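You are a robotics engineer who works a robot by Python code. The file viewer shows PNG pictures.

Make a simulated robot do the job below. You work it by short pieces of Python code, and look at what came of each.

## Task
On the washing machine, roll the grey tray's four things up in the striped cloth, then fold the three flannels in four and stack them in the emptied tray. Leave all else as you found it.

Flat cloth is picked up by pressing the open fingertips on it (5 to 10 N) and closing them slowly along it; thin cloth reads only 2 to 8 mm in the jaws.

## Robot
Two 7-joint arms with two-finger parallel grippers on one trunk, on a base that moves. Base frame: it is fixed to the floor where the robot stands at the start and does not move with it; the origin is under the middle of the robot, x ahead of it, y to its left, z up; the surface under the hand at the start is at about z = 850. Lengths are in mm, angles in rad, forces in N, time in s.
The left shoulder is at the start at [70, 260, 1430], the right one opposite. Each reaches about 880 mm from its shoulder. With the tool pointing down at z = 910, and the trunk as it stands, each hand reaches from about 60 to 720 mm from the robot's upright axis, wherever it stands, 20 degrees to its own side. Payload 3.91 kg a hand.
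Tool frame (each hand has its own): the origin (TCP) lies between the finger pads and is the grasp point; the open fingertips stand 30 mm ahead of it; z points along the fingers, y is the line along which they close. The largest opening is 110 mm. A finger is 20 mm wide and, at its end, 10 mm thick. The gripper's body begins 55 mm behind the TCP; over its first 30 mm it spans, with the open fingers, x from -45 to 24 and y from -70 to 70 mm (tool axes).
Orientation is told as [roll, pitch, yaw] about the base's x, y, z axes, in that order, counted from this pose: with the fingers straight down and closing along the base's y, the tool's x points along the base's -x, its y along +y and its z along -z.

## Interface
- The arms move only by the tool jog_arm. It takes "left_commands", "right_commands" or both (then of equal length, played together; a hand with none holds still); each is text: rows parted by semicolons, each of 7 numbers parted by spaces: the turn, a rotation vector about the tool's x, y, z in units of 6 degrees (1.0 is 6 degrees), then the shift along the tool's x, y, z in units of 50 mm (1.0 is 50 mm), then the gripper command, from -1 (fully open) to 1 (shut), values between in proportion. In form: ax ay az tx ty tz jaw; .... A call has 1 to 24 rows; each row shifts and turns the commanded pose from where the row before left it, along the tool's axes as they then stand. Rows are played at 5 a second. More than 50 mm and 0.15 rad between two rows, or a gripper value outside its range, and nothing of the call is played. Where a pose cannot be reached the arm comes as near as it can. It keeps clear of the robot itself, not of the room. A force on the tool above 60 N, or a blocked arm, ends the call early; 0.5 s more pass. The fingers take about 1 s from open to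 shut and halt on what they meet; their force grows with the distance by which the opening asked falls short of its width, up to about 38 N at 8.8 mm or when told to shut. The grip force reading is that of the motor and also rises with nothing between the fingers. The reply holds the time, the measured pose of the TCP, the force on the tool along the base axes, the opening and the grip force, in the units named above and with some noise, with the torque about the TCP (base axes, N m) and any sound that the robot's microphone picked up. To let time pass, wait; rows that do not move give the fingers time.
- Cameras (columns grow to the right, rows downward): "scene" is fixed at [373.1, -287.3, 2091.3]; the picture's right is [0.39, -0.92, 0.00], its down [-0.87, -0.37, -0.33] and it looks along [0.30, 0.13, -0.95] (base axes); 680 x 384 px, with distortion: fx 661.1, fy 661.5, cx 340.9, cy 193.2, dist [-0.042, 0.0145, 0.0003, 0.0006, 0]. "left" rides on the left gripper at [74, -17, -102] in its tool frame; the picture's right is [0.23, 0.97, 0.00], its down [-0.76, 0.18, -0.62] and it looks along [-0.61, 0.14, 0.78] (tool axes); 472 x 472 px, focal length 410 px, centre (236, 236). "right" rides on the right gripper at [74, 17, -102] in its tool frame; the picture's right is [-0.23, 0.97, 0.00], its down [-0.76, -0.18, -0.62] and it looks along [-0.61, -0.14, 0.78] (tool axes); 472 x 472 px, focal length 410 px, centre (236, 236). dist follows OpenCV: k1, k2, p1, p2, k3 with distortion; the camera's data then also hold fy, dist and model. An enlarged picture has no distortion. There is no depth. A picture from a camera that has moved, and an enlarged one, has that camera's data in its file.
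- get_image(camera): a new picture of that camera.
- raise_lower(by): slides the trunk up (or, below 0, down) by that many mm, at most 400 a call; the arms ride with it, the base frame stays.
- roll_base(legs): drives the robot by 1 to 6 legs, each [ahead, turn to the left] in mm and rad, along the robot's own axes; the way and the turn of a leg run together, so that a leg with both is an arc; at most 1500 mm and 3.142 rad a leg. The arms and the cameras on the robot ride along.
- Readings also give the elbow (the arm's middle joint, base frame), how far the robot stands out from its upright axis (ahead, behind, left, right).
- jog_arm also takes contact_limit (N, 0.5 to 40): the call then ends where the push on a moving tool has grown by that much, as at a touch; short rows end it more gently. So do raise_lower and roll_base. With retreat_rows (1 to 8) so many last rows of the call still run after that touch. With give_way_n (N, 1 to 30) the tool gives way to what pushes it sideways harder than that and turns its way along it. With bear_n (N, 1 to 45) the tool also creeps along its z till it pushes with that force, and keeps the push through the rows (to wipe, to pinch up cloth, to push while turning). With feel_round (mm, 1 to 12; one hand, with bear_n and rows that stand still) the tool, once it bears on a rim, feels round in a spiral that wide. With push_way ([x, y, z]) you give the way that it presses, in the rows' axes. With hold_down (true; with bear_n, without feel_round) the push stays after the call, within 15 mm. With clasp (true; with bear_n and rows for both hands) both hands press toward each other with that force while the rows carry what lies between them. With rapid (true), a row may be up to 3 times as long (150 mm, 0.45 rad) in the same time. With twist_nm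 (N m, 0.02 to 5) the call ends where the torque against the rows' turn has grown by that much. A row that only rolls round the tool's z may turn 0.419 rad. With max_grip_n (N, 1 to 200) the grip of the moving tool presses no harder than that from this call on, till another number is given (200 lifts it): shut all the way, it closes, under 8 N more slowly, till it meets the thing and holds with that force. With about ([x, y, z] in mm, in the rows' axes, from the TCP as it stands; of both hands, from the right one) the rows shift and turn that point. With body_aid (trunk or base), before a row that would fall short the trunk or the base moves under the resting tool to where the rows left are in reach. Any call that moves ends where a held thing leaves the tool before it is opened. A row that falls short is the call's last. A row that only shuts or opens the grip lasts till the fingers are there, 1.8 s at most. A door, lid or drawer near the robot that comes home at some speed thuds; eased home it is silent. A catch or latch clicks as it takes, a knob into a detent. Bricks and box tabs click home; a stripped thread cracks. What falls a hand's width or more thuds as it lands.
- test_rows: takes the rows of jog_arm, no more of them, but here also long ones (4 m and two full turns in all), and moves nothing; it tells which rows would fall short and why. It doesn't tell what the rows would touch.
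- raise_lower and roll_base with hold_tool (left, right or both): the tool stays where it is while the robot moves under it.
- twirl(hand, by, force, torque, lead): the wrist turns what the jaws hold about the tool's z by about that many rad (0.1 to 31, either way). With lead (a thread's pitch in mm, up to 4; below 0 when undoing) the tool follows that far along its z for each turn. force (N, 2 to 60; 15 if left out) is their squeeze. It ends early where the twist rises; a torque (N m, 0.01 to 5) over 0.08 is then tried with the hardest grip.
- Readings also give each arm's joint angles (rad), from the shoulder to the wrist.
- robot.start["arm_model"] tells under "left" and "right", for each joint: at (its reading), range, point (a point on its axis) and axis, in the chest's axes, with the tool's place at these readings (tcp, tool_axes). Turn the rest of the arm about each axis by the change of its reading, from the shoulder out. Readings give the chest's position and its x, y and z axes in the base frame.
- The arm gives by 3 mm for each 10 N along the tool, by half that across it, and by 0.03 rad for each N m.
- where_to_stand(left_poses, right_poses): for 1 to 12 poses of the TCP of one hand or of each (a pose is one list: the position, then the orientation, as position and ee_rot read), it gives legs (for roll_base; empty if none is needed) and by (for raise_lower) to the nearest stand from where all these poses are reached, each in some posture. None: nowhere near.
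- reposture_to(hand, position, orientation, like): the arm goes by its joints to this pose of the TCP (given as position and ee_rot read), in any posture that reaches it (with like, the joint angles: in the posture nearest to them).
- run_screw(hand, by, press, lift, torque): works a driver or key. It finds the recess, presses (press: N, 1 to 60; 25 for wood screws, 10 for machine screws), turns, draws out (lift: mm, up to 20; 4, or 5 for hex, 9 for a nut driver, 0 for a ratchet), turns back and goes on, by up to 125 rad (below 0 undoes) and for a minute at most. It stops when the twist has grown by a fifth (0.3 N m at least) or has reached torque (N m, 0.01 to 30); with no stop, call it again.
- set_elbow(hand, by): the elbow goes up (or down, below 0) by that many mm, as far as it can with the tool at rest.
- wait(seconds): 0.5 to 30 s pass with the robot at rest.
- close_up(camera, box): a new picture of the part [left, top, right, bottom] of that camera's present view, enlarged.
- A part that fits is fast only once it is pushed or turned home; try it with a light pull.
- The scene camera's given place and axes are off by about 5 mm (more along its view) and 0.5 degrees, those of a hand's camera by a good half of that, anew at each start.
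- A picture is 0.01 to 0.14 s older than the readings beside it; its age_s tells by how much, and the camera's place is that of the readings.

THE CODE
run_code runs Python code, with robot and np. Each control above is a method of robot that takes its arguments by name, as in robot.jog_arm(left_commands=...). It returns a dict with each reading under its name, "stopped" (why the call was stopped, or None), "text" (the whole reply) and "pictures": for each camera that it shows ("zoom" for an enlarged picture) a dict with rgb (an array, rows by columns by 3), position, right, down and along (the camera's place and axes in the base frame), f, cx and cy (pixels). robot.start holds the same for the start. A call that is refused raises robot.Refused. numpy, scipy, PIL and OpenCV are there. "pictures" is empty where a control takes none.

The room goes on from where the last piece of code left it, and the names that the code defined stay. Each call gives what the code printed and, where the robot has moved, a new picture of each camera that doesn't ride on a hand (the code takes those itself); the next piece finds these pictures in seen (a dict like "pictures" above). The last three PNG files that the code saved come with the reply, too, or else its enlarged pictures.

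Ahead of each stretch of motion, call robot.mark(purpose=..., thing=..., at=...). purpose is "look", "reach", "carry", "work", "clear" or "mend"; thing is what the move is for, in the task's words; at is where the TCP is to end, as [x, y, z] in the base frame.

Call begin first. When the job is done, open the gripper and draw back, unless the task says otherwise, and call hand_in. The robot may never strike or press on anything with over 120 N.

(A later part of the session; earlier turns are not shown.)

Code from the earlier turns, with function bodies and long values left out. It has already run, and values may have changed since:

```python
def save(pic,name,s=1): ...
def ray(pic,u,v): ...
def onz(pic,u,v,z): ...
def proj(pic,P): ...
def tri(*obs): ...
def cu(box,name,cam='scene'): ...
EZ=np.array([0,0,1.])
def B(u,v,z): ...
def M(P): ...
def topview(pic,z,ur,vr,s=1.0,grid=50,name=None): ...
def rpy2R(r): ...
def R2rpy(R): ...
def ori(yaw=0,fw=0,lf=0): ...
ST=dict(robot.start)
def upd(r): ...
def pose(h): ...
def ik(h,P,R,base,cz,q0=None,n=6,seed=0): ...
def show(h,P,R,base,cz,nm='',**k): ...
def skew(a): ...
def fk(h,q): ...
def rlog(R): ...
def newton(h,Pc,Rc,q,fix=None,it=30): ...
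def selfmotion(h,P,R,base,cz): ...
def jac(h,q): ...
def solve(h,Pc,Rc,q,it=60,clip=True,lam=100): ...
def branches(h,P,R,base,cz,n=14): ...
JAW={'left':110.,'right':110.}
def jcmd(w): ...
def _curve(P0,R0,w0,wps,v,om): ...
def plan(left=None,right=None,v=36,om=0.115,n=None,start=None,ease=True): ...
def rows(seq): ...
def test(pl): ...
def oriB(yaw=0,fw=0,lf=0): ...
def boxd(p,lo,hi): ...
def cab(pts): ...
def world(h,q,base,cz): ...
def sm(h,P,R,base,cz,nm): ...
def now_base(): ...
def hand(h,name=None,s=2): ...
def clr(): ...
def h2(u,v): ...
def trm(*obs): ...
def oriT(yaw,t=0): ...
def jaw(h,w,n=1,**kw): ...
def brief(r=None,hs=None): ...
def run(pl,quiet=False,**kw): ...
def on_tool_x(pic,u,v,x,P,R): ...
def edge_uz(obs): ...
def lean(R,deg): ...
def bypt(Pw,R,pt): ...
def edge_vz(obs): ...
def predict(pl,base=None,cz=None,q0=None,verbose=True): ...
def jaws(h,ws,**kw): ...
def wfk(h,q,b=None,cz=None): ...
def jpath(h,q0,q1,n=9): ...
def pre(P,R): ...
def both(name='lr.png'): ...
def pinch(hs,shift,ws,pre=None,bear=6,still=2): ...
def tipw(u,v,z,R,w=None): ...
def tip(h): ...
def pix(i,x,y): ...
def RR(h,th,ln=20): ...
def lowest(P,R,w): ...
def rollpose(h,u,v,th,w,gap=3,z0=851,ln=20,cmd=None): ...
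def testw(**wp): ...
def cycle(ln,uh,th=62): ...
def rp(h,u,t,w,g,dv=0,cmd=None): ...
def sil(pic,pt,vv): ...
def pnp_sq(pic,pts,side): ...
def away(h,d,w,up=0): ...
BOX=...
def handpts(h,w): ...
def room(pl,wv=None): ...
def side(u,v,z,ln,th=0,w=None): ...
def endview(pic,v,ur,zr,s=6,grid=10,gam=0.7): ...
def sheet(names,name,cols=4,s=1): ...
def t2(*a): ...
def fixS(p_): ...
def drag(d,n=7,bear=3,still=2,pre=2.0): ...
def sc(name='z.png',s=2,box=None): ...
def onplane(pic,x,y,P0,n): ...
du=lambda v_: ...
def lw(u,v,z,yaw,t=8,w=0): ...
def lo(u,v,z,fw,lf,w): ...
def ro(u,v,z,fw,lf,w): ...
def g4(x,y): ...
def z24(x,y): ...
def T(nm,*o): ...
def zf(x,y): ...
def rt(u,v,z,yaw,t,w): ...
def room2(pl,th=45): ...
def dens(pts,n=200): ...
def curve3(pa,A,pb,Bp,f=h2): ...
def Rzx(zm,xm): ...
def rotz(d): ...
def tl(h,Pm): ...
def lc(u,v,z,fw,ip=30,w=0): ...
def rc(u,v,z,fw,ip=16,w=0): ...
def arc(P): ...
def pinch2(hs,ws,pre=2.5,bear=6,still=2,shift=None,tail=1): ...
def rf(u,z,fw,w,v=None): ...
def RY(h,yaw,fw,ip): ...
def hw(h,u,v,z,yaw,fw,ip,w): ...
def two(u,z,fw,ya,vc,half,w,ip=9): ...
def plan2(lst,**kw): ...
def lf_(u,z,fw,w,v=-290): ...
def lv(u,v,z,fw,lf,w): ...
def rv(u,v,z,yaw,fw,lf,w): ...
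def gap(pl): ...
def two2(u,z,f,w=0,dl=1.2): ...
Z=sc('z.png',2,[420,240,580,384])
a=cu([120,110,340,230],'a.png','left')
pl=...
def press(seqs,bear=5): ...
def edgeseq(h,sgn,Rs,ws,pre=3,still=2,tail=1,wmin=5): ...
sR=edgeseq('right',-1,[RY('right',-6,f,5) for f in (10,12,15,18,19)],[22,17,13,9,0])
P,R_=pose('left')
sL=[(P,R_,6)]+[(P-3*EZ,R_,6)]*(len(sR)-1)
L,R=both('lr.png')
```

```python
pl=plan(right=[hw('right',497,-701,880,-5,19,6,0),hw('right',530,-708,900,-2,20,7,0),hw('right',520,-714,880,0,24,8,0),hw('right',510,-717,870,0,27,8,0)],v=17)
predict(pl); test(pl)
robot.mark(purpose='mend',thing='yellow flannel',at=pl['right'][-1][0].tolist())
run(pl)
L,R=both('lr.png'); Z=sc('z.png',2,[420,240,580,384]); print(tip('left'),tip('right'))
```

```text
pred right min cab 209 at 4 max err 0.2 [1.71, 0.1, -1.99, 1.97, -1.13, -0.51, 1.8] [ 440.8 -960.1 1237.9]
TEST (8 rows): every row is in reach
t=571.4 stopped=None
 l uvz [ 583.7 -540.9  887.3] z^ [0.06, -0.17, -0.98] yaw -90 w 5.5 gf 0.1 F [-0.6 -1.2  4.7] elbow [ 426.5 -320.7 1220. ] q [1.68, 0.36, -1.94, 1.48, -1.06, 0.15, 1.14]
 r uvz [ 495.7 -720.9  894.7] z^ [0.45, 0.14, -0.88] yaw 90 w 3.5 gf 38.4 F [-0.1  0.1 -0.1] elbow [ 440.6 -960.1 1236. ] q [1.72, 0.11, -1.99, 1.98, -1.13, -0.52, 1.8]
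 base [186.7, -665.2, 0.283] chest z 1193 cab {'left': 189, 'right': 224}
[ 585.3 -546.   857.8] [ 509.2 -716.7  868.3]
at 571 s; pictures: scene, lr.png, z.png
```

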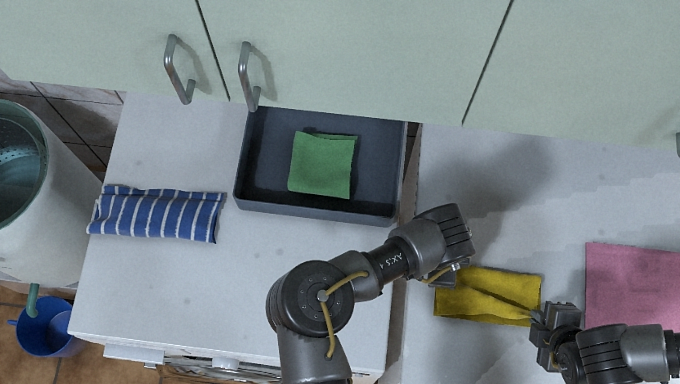

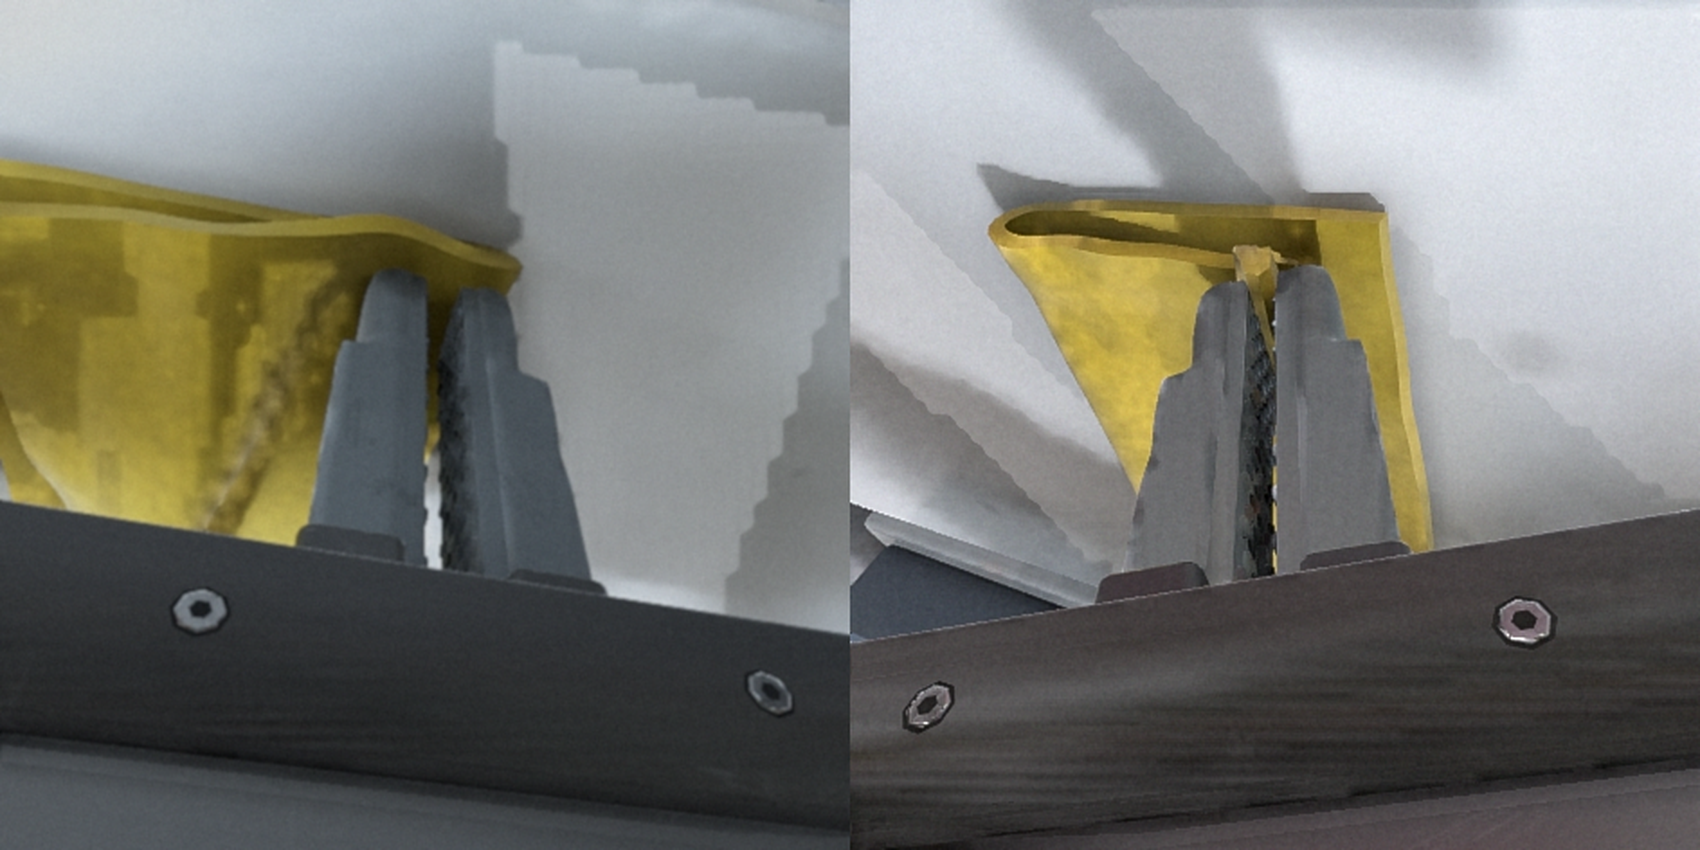

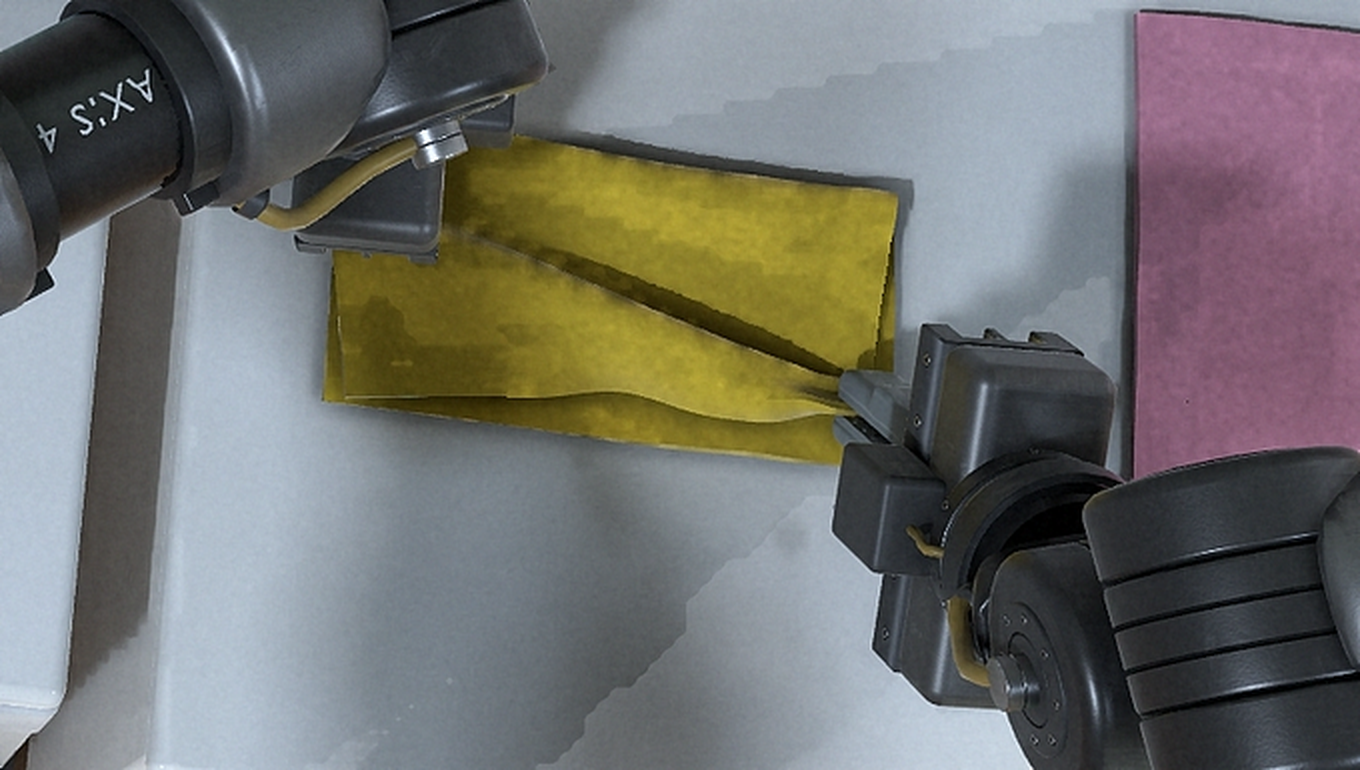

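```python
robot.mark(purpose='clear',thing='yellow flannel',at=hw('right',505,-750,905,0,4,16,40)[0].tolist())
run(plan(left=[hw('left',584,-543,876,0,3,11,6)],right=[hw('right',502,-715,868,0,27,8,0)],n=3),quiet=True)
jaw('right',20)
pl=plan(left=[hw('left',570,-520,900,0,3,15,14),hw('left',540,-485,915,0,2,18,30)],
        right=[hw('right',490,-720,888,0,22,9,26),hw('right',510,-752,908,0,4,16,40)],v=20)
run(pl)
L,R=both('lr.png'); Z=sc('z.png',2,[420,240,580,384]); print(tip('left'),tip('right'))
topview(Z,858,(440,620),(-760,-490),s=4,grid=20,name='tv.png')
```

```text
t=575.2 stopped=None
 l uvz [ 538.8 -475.4  943.4] z^ [0.04, -0.31, -0.95] yaw -89 w 28.5 gf 0.1 F [ 0.3 -1.  -0.2] elbow [ 376.2 -217.6 1244. ] q [1.74, 0.66, -1.87, 1.75, -1.06, 0.21, 1.13]
 r uvz [ 507.9 -759.8  937.1] z^ [0.07, 0.27, -0.96] yaw 90 w 38.6 gf 0.0 F [ 0.1  0.2 -0.2] elbow [  425.5 -1051.5  1250. ] q [1.73, 0.36, -1.86, 1.83, -1.03, 0.05, 1.47]
 base [186.7, -665.2, 0.283] chest z 1200 cab {'left': 179, 'right': 200}
[ 539.9 -484.6  914.9] [ 509.9 -751.6  908.3]
at 575 s; pictures: scene, lr.png, z.png, tv.png
```

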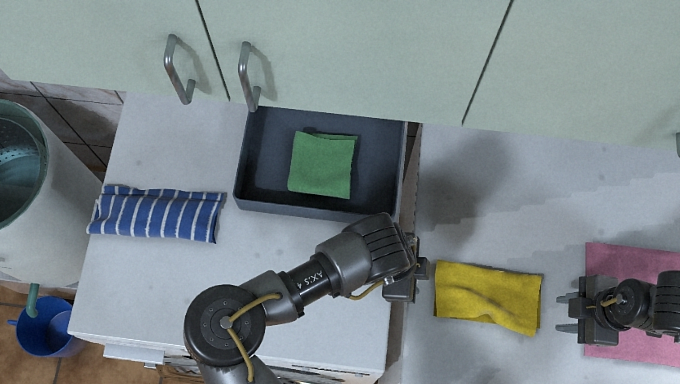

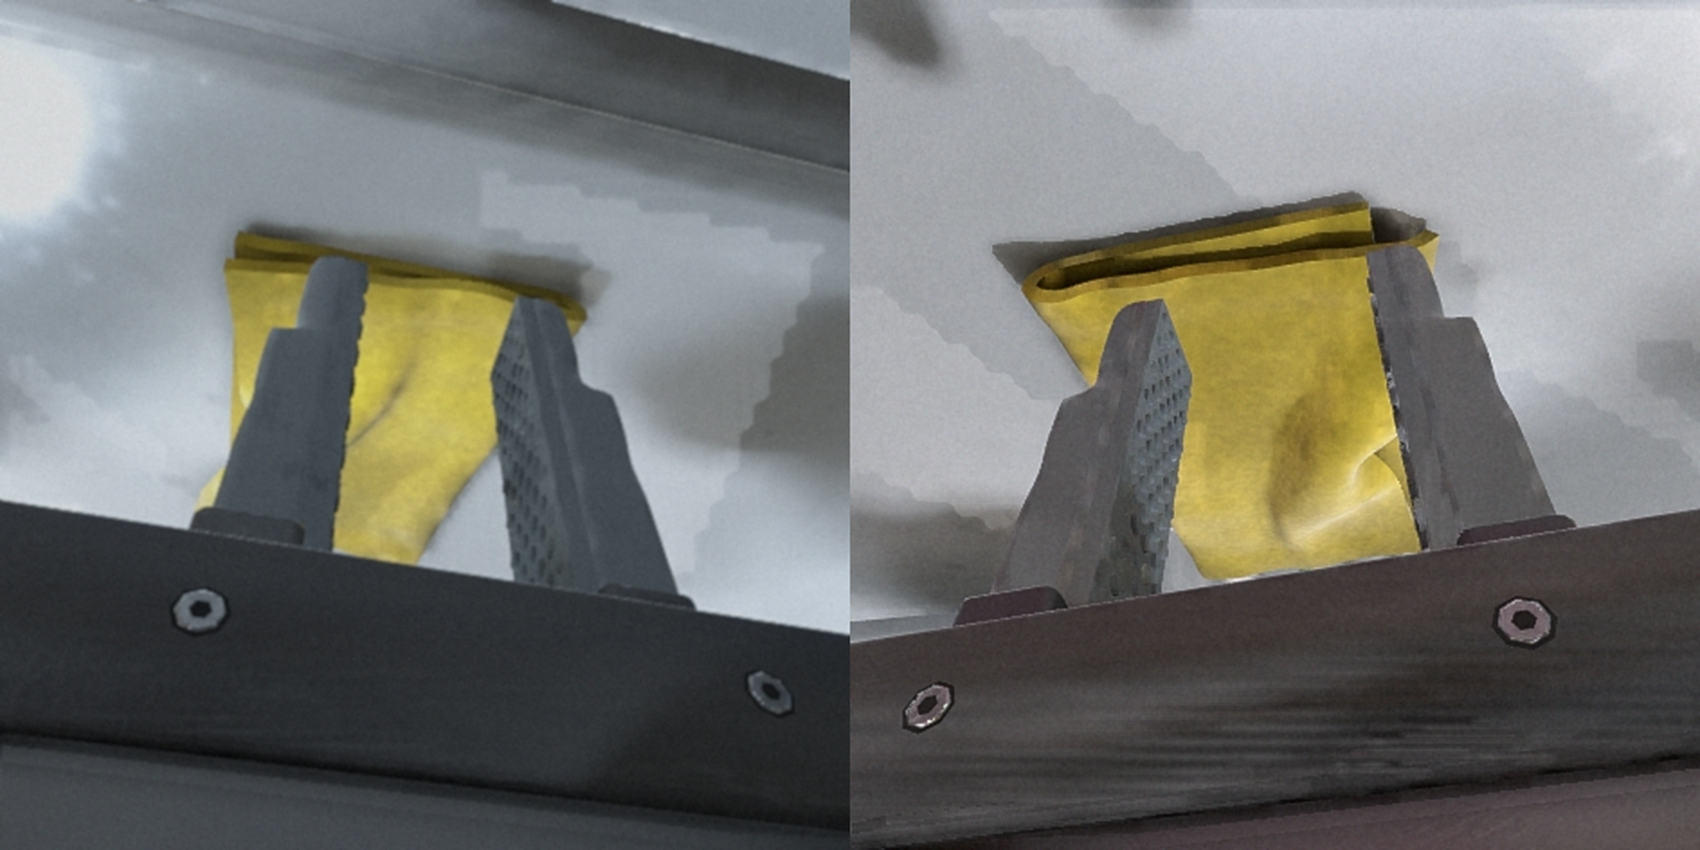

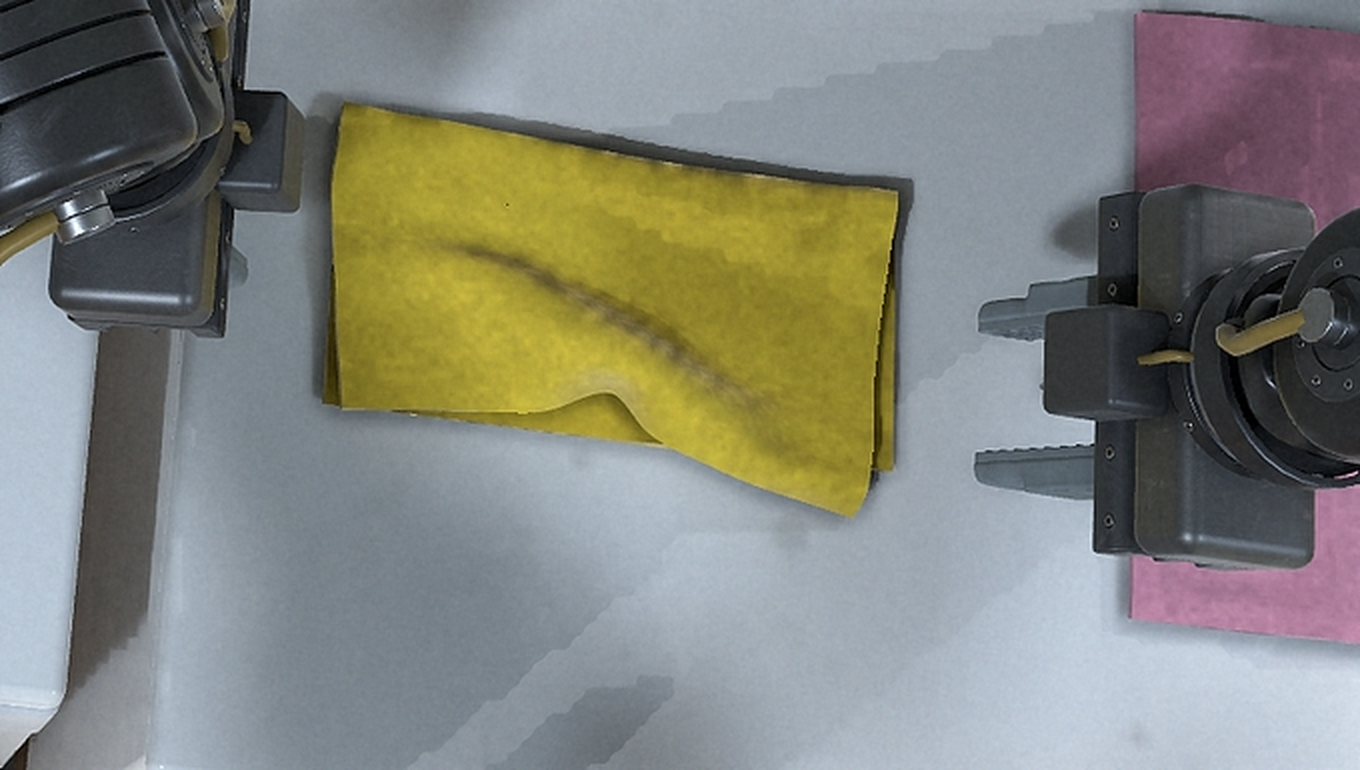

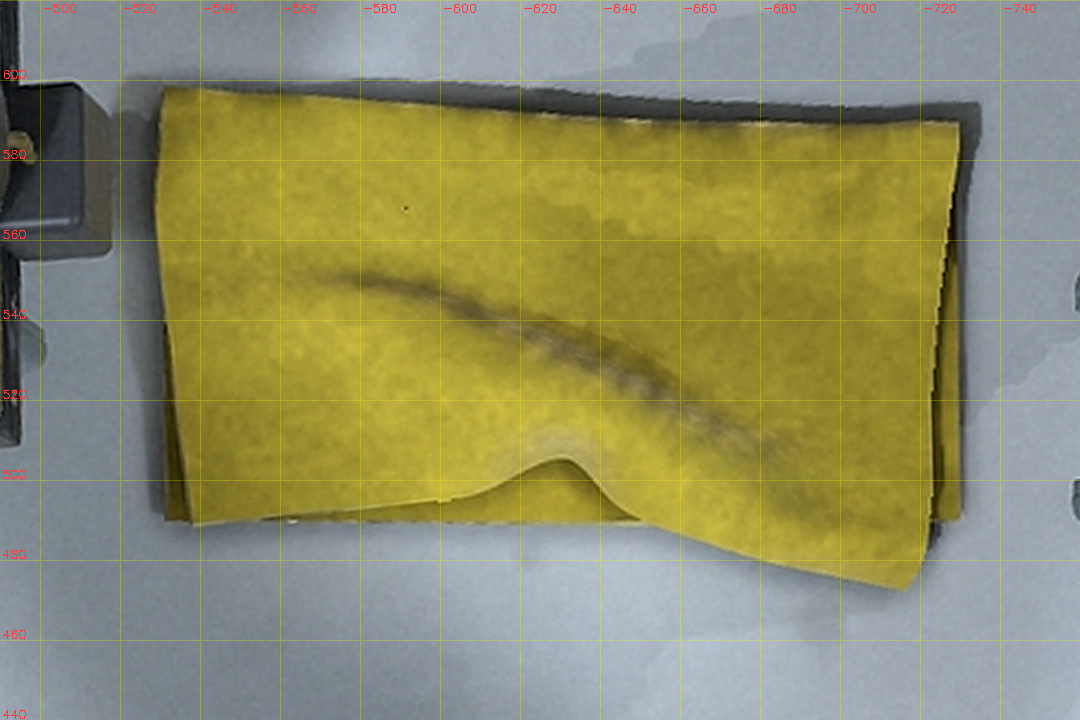

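```python
pl=plan(left=[rv(538,-545,920,-122,2,-10,46), rv(538,-610,915,-162,0,-3,62), rv(538,-636.5,888,-181.5,0,0,66)],
        right=[hw('right',520,-830,930,0,3,13,42),hw('right',545,-930,940,0,2,10,44),hw('right',560,-985,935,0,2,9,46)],om=0.13)
predict(pl); gap(pl); test(pl)
robot.mark(purpose='reach',thing='middle of the yellow flannel',at=pl['left'][-1][0].tolist())
run(pl)
L,R=both('lr.png'); print(tip('left'),tip('right'))
```

```text
pred left min cab 168 at 9 max err 0.3 [1.83, 0.04, -2.11, 1.51, -1.06, 0.29, -0.12] [ 433.7 -443.5 1282.6]
pred right min cab 148 at 15 max err 0.3 [1.87, 0.69, -2.02, 1.64, -1.16, 0.28, 0.96] [  362.3 -1171.2  1279.3]
gap [230, 227, 220, 212, 206, 202, 200, 200, 200, 203, 207, 214, 223, 234, 244, 248]
TEST (15 rows): every row is in reach
t=578.7 stopped=None
 l uvz [ 537.3 -637.6  918.2] z^ [-0.0, 0.0, -1.0] yaw 178 w 64.7 gf 0.0 F [-0.4 -1.   0.2] elbow [ 433.5 -443.5 1281. ] q [1.83, 0.03, -2.1, 1.49, -1.07, 0.3, -0.13]
 r uvz [ 558.4 -990.5  964. ] z^ [0.04, 0.16, -0.99] yaw 90 w 44.5 gf 0.0 F [0.1 0.3 0. ] elbow [  360.3 -1172.1  1278. ] q [1.87, 0.71, -2.01, 1.64, -1.16, 0.28, 0.95]
 base [186.7, -665.2, 0.283] chest z 1200 cab {'left': 188, 'right': 149}
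[ 537.3 -637.5  888.2] [ 559.5 -985.7  934.4]
at 579 s; pictures: scene, lr.png
```

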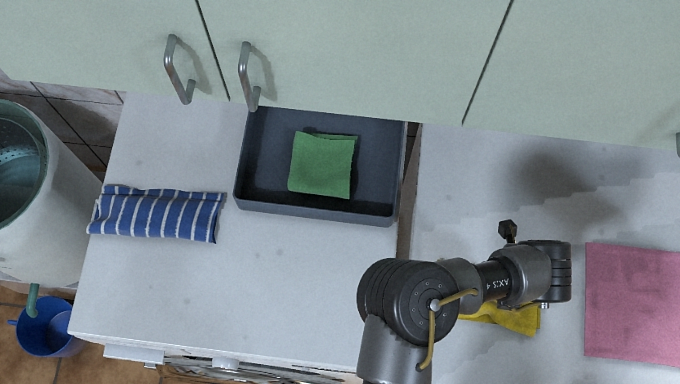

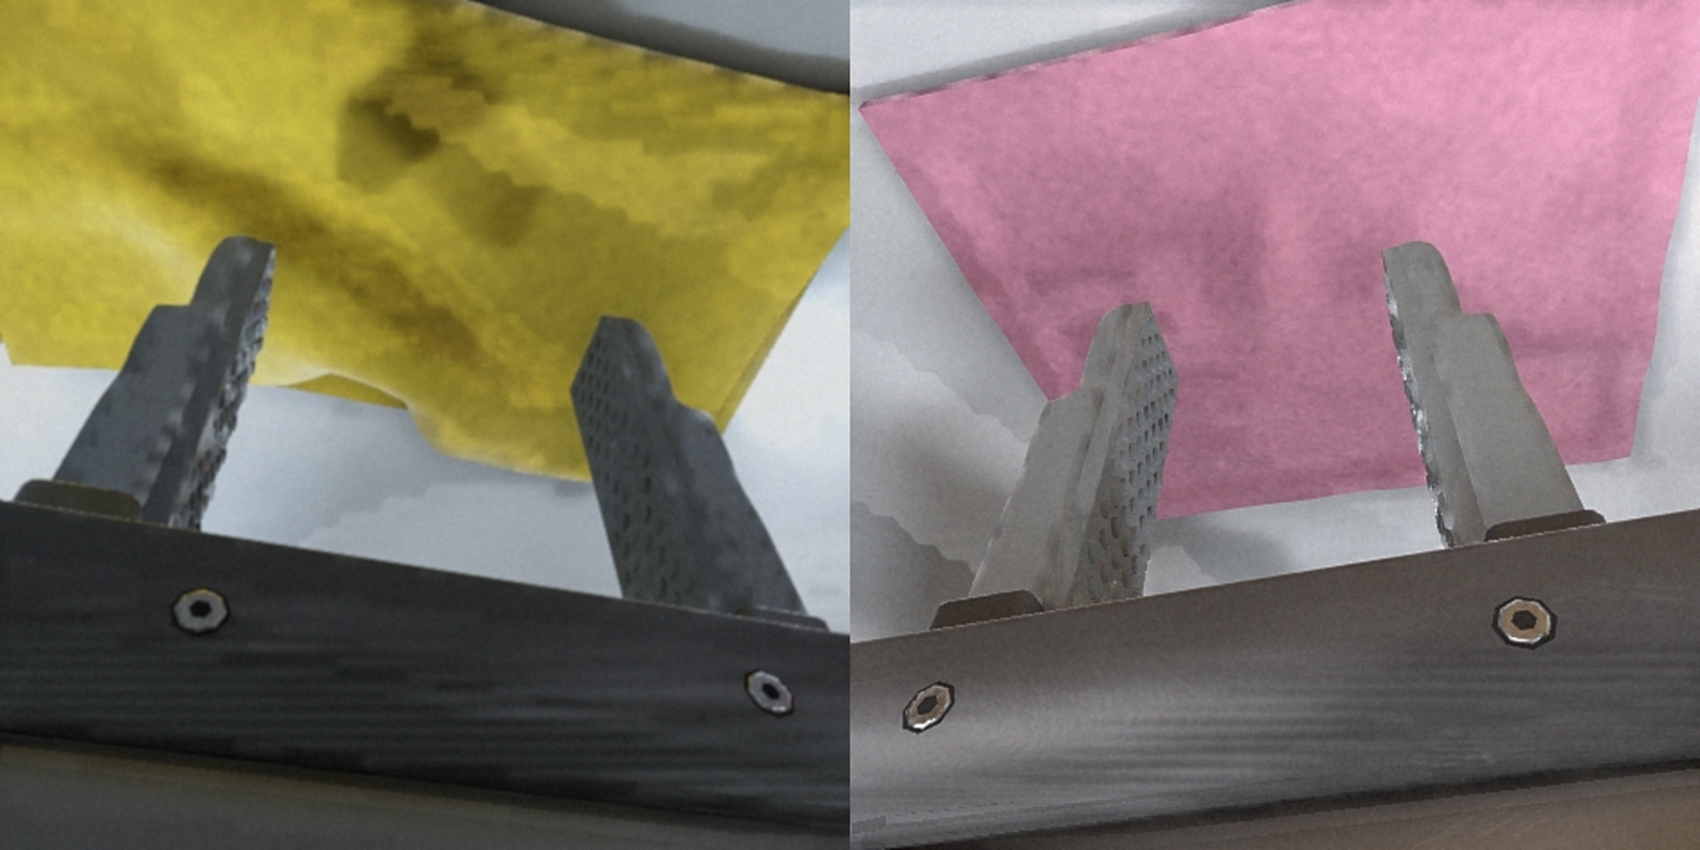

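```python
ACT=['left']
pl=plan(left=[rv(548,-636.5,872,-181.5,0,0,66),rv(543,-636.5,861,-181.5,0,0,66)],v=14)
robot.mark(purpose='reach',thing='middle of the yellow flannel',at=pl['left'][-1][0].tolist())
run(pl,quiet=True)
pinch2(['left'],[59,52,45,38,31,24,17,13,9],pre=3,bear=6)
L=hand('left','l.png',2); Z=sc('z.png',2,[420,240,580,384]); print(tip('left'))
```

```text
>> left_mean force: [-0.37, -0.97, 5.73] | right_mean force: [0.1, 0.17, -0.08]
t=583.9 stopped=None
 l uvz [ 543.1 -636.6  886.3] z^ [0.0, -0.01, -1.0] yaw 178 w 10.9 gf 7.3 F [-0.8 -1.5  6.3] elbow [ 437.7 -446.9 1260. ] q [1.77, 0.02, -2.14, 1.45, -1.01, 0.26, -0.14]
 base [186.7, -665.2, 0.283] chest z 1200 cab {'left': 202, 'right': 150}
[ 543.2 -636.9  856.3]
at 584 s; pictures: scene, l.png, z.png
```

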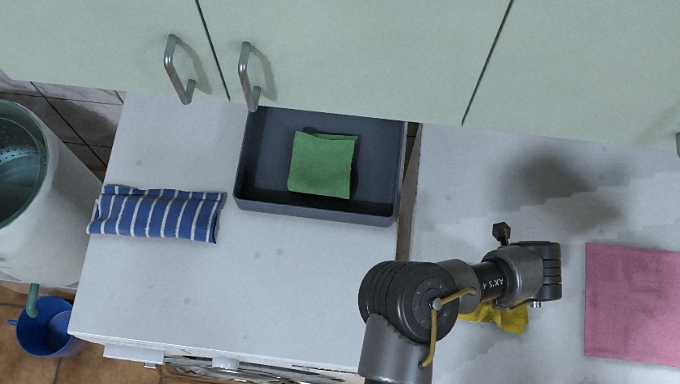

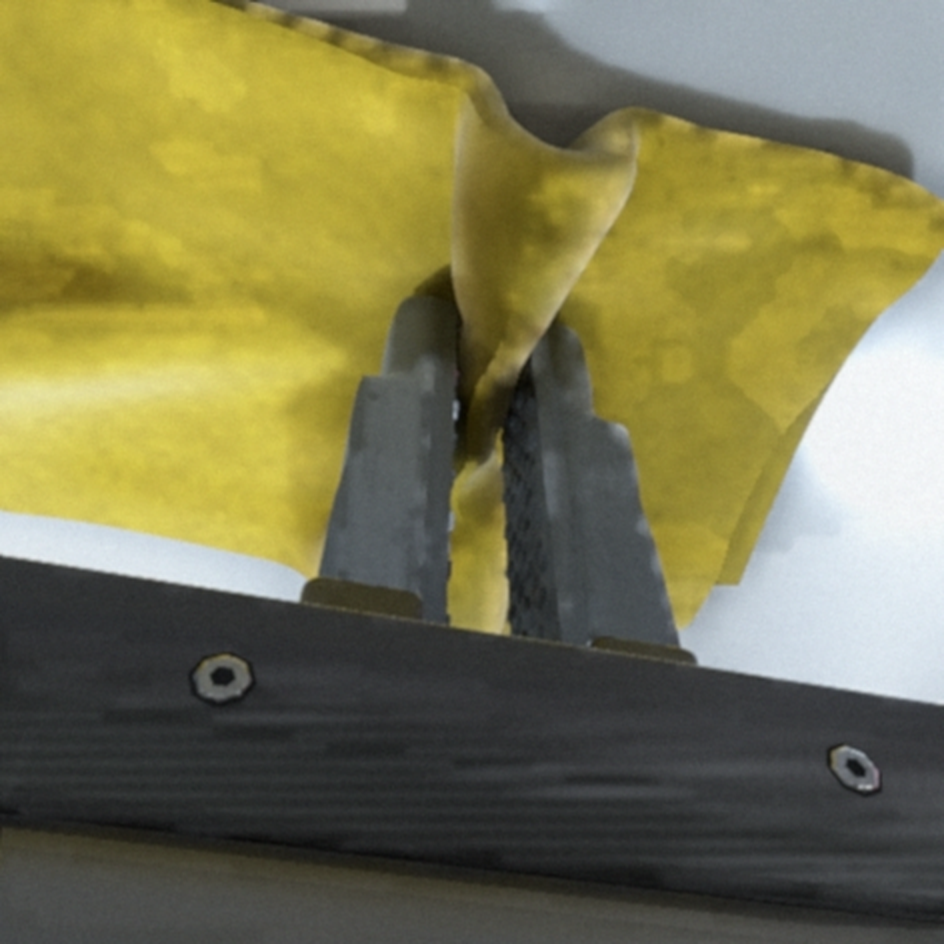

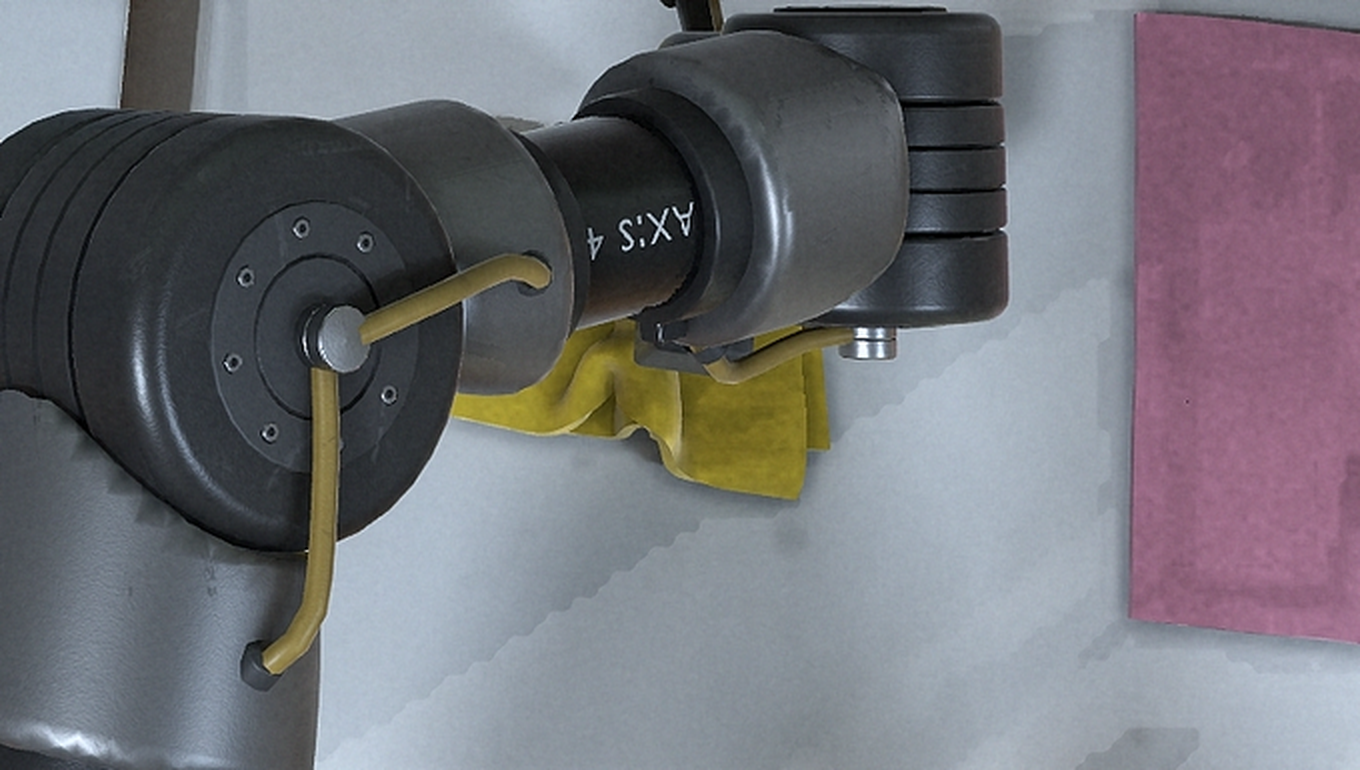

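```python
w=9
pl=plan(left=[rv(542,-638,895,-181,0,0,w),rv(538,-650,932,-180,0,0,w),rv(535,-660,945,-180,0,0,w)],v=20)
predict(pl)
robot.mark(purpose='work',thing='yellow flannel',at=pl['left'][-1][0].tolist())
run(pl)
L,R=both('lr.png'); Z=sc('z.png',2,[420,240,580,384]); print(tip('left'))
```

```text
pred left min cab 165 at 7 max err 0.3 [1.93, -0.0, -2.06, 1.49, -1.11, 0.39, -0.07] [ 422.7 -459.3 1319.8]
t=585.8 stopped=None
 l uvz [ 534.8 -660.1  973. ] z^ [-0.0, 0.0, -1.0] yaw -180 w 10.9 gf 6.1 F [-0.3 -0.5 -0.6] elbow [ 423.6 -459.4 1316. ] q [1.92, -0.01, -2.04, 1.48, -1.13, 0.39, -0.08]
 base [186.7, -665.2, 0.283] chest z 1200 cab {'left': 166, 'right': 150}
[ 534.7 -660.   943. ]
at 587 s; pictures: scene, lr.png, z.png
```

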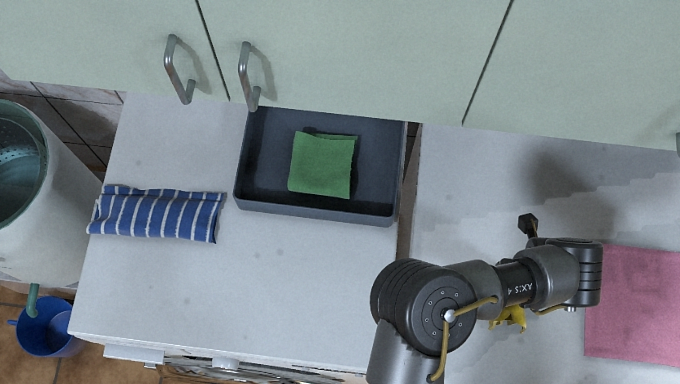

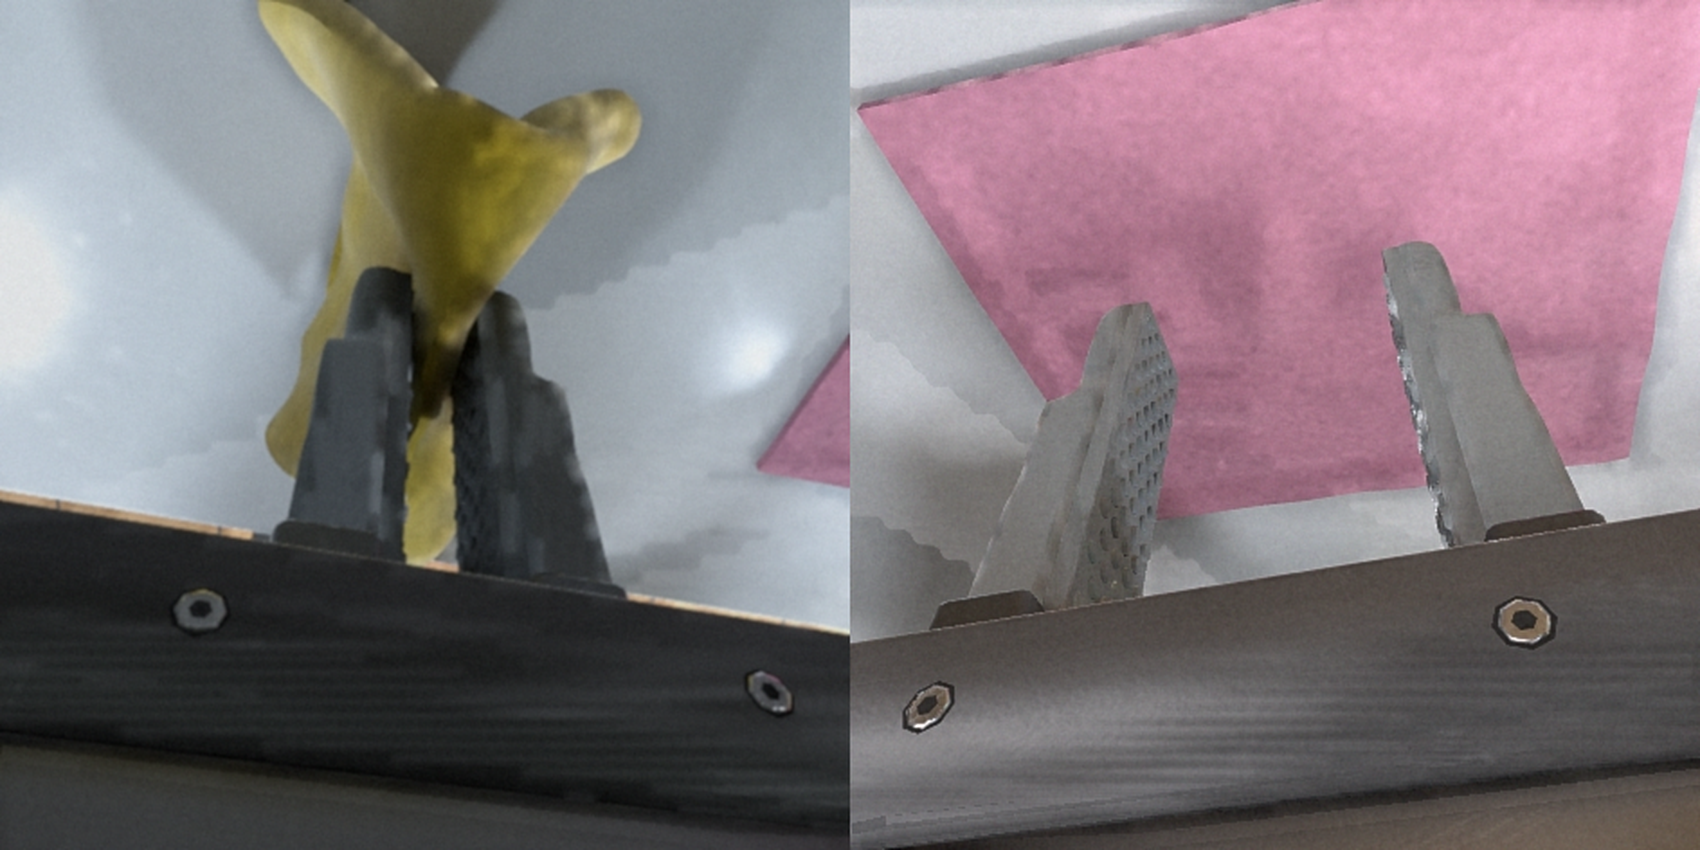

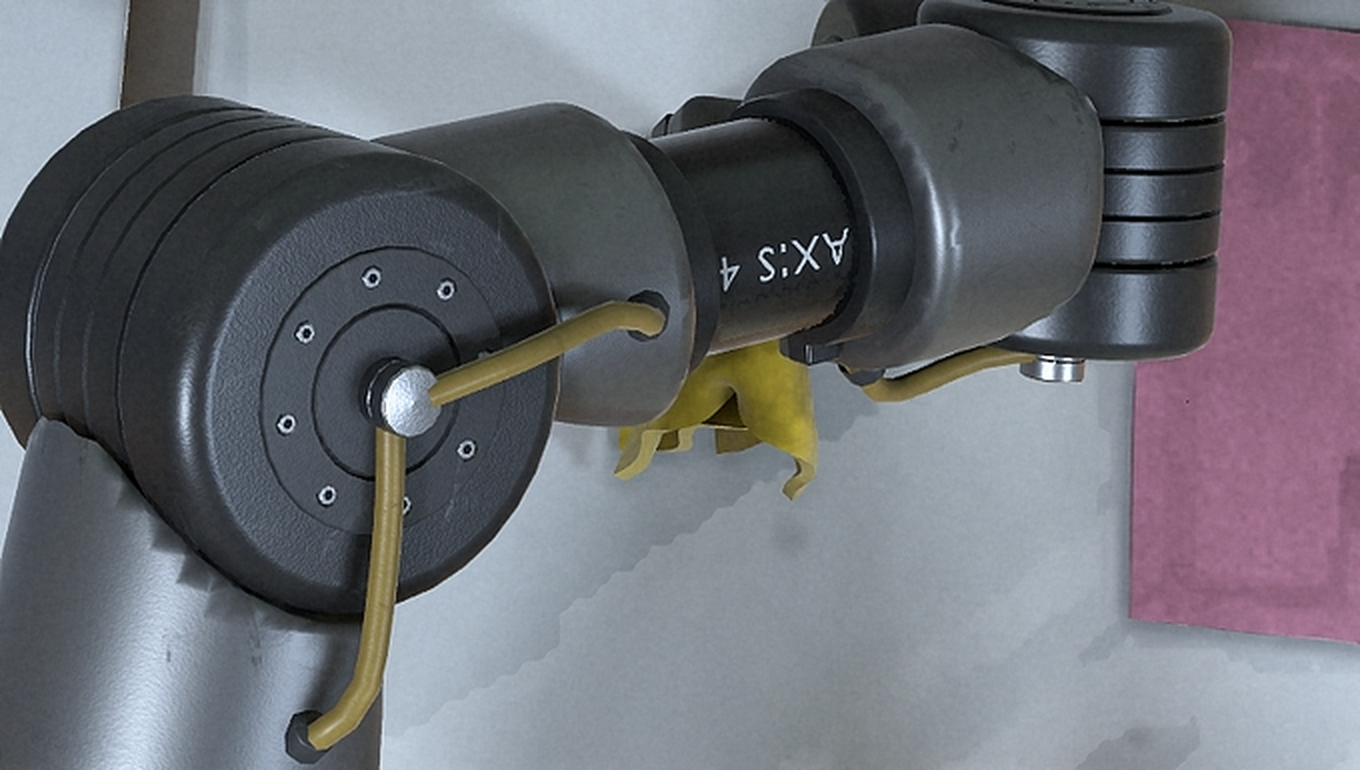

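```python
print([ (j['range']) for j in robot.start['arm_model']['left']['joints']] if 'joints' in robot.start['arm_model']['left'] else robot.start['arm_model']['left'].keys())
vv=-600
plA=plan(left=[rv(470,-645,948,-203,0,0,w),rv(380,-615,946,-243,0,0,w),rv(312,vv,922,-270,0,0,w),rv(318,vv,893,-270,-4,0,w)],v=26,om=0.135)
q_=predict(plA); test(plA)
plB=plan(left=[rv(365,vv,884,-270,-14,0,w),rv(425,vv,878,-270,-25,0,w),rv(480,vv,874,-270,-31,0,w)],v=18,start={'left':plA['left'][-1]})
predict(plB,q0=q_); room(plB); room(plA)
print(BOX['counter'],ST['stands out'])
```

```text
dict_keys(['at', 'range', 'point', 'axis', 'slides', 'tcp', 'tool_axes'])
pred left min cab 165 at 0 max err 0.2 [1.9, 0.1, -2.05, 2.35, -0.99, 0.01, -0.99] [ 426.4 -419.8 1311.2]
TEST (15 rows): every row is in reach
pred left min cab 192 at 12 max err 0.0 [1.78, -0.05, -2.36, 1.23, -1.04, 0.96, -1.91] [ 436.8 -469.8 1256.5]
room left {('finger', 'counter'): (np.float64(14.2), 12.0)}
room left {}
((360, -1106, 0), (975, -478, 853)) [640.0, 280.0, 330.0, 570.0]
at 587 s; pictures: scene
```

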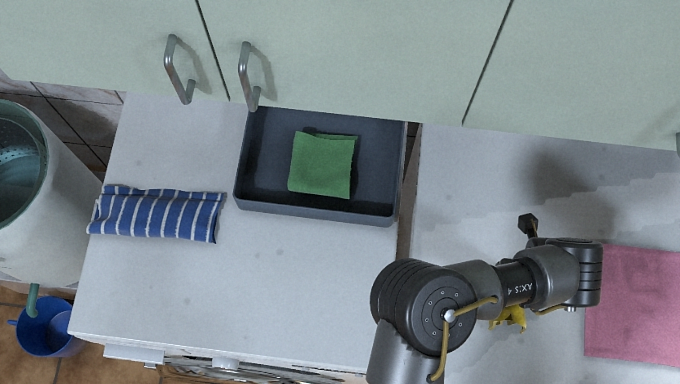

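```python
robot.mark(purpose='work',thing='yellow flannel',at=plB['left'][-1][0].tolist())
run(plA)
L=hand('left','l.png',2); print(tip('left'))
```

```text
t=590.2 stopped=None
 l uvz [ 320.2 -599.6  922.4] z^ [-0.07, 0.0, -1.0] yaw 90 w 10.5 gf 5.4 F [-0.4 -0.8 -0.3] elbow [ 425.3 -421.4 1313.9] q [1.91, 0.09, -2.06, 2.34, -0.97, 0.02, -1.0]
 base [186.7, -665.2, 0.283] chest z 1200 cab {'left': 224, 'right': 150}
[ 318.  -599.6  892.5]
at 590 s; pictures: scene, l.png
```

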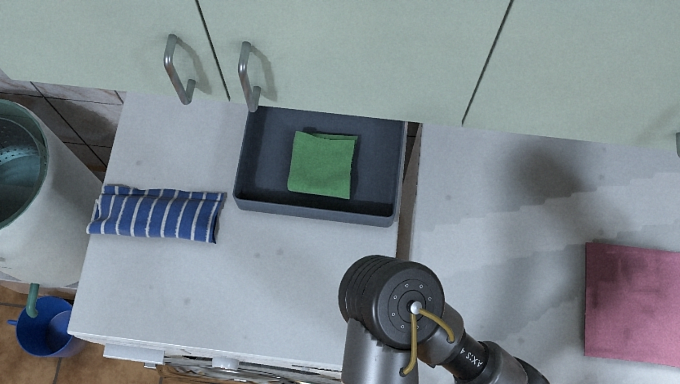

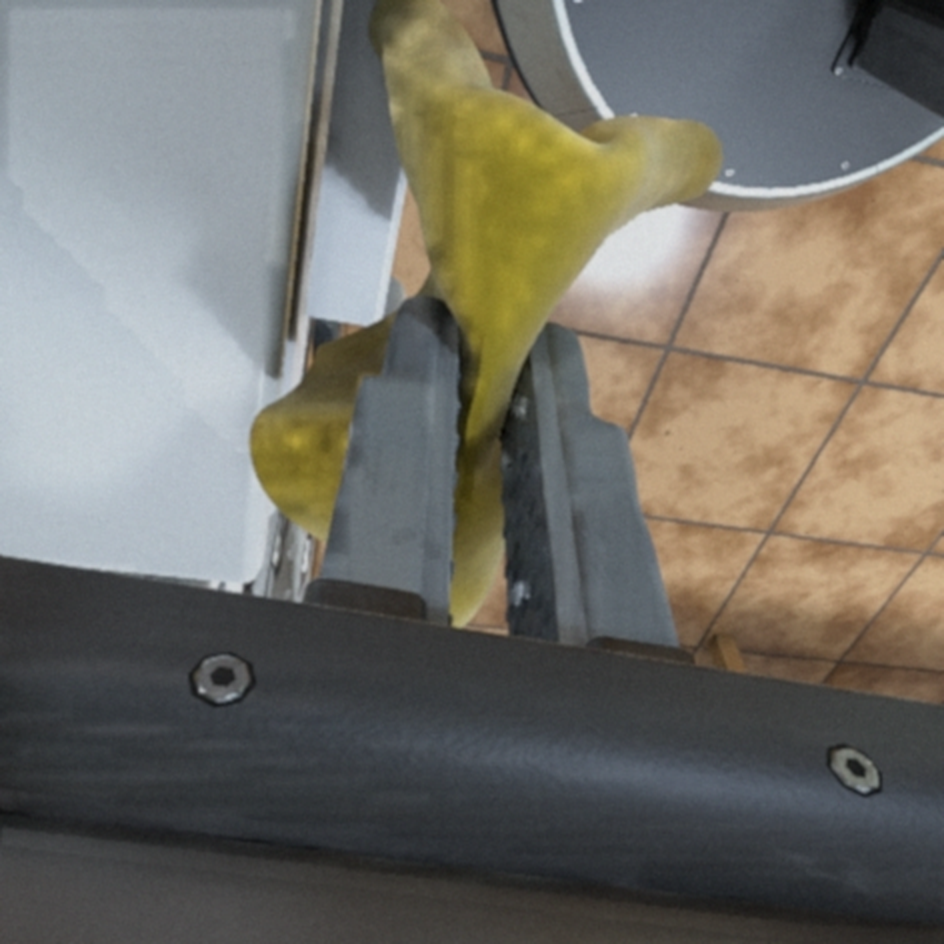

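```python
for x,y in[(252,450),(300,378),(325,535),(372,30),(720,155),(305,370),(262,585)]:
    print((x,y),[np.round(M(onz(L,*h2(x,y),z))).tolist() for z in (830,851,870,890)])
a=cu([100,140,220,300],'a.png','left'); save(a,'a.png',2)
Z=sc('z.png',2,[400,320,520,384])
```

```text
(252, 450) [[361.0, -518.0, 830.0], [359.0, -535.0, 851.0], [357.0, -550.0, 870.0], [356.0, -567.0, 890.0]]
(300, 378) [[350.0, -546.0, 830.0], [349.0, -560.0, 851.0], [348.0, -572.0, 870.0], [348.0, -586.0, 890.0]]
(325, 535) [[336.0, -487.0, 830.0], [337.0, -508.0, 851.0], [338.0, -526.0, 870.0], [339.0, -545.0, 890.0]]
(372, 30) [[343.0, -635.0, 830.0], [343.0, -639.0, 851.0], [343.0, -643.0, 870.0], [344.0, -647.0, 890.0]]
(720, 155) [[259.0, -626.0, 830.0], [268.0, -631.0, 851.0], [277.0, -636.0, 870.0], [286.0, -641.0, 890.0]]
(305, 370) [[348.0, -548.0, 830.0], [348.0, -562.0, 851.0], [348.0, -574.0, 870.0], [347.0, -587.0, 890.0]]
(262, 585) [[354.0, -461.0, 830.0], [353.0, -484.0, 851.0], [352.0, -505.0, 870.0], [351.0, -527.0, 890.0]]
at 591 s; pictures: a.png, z.png
```

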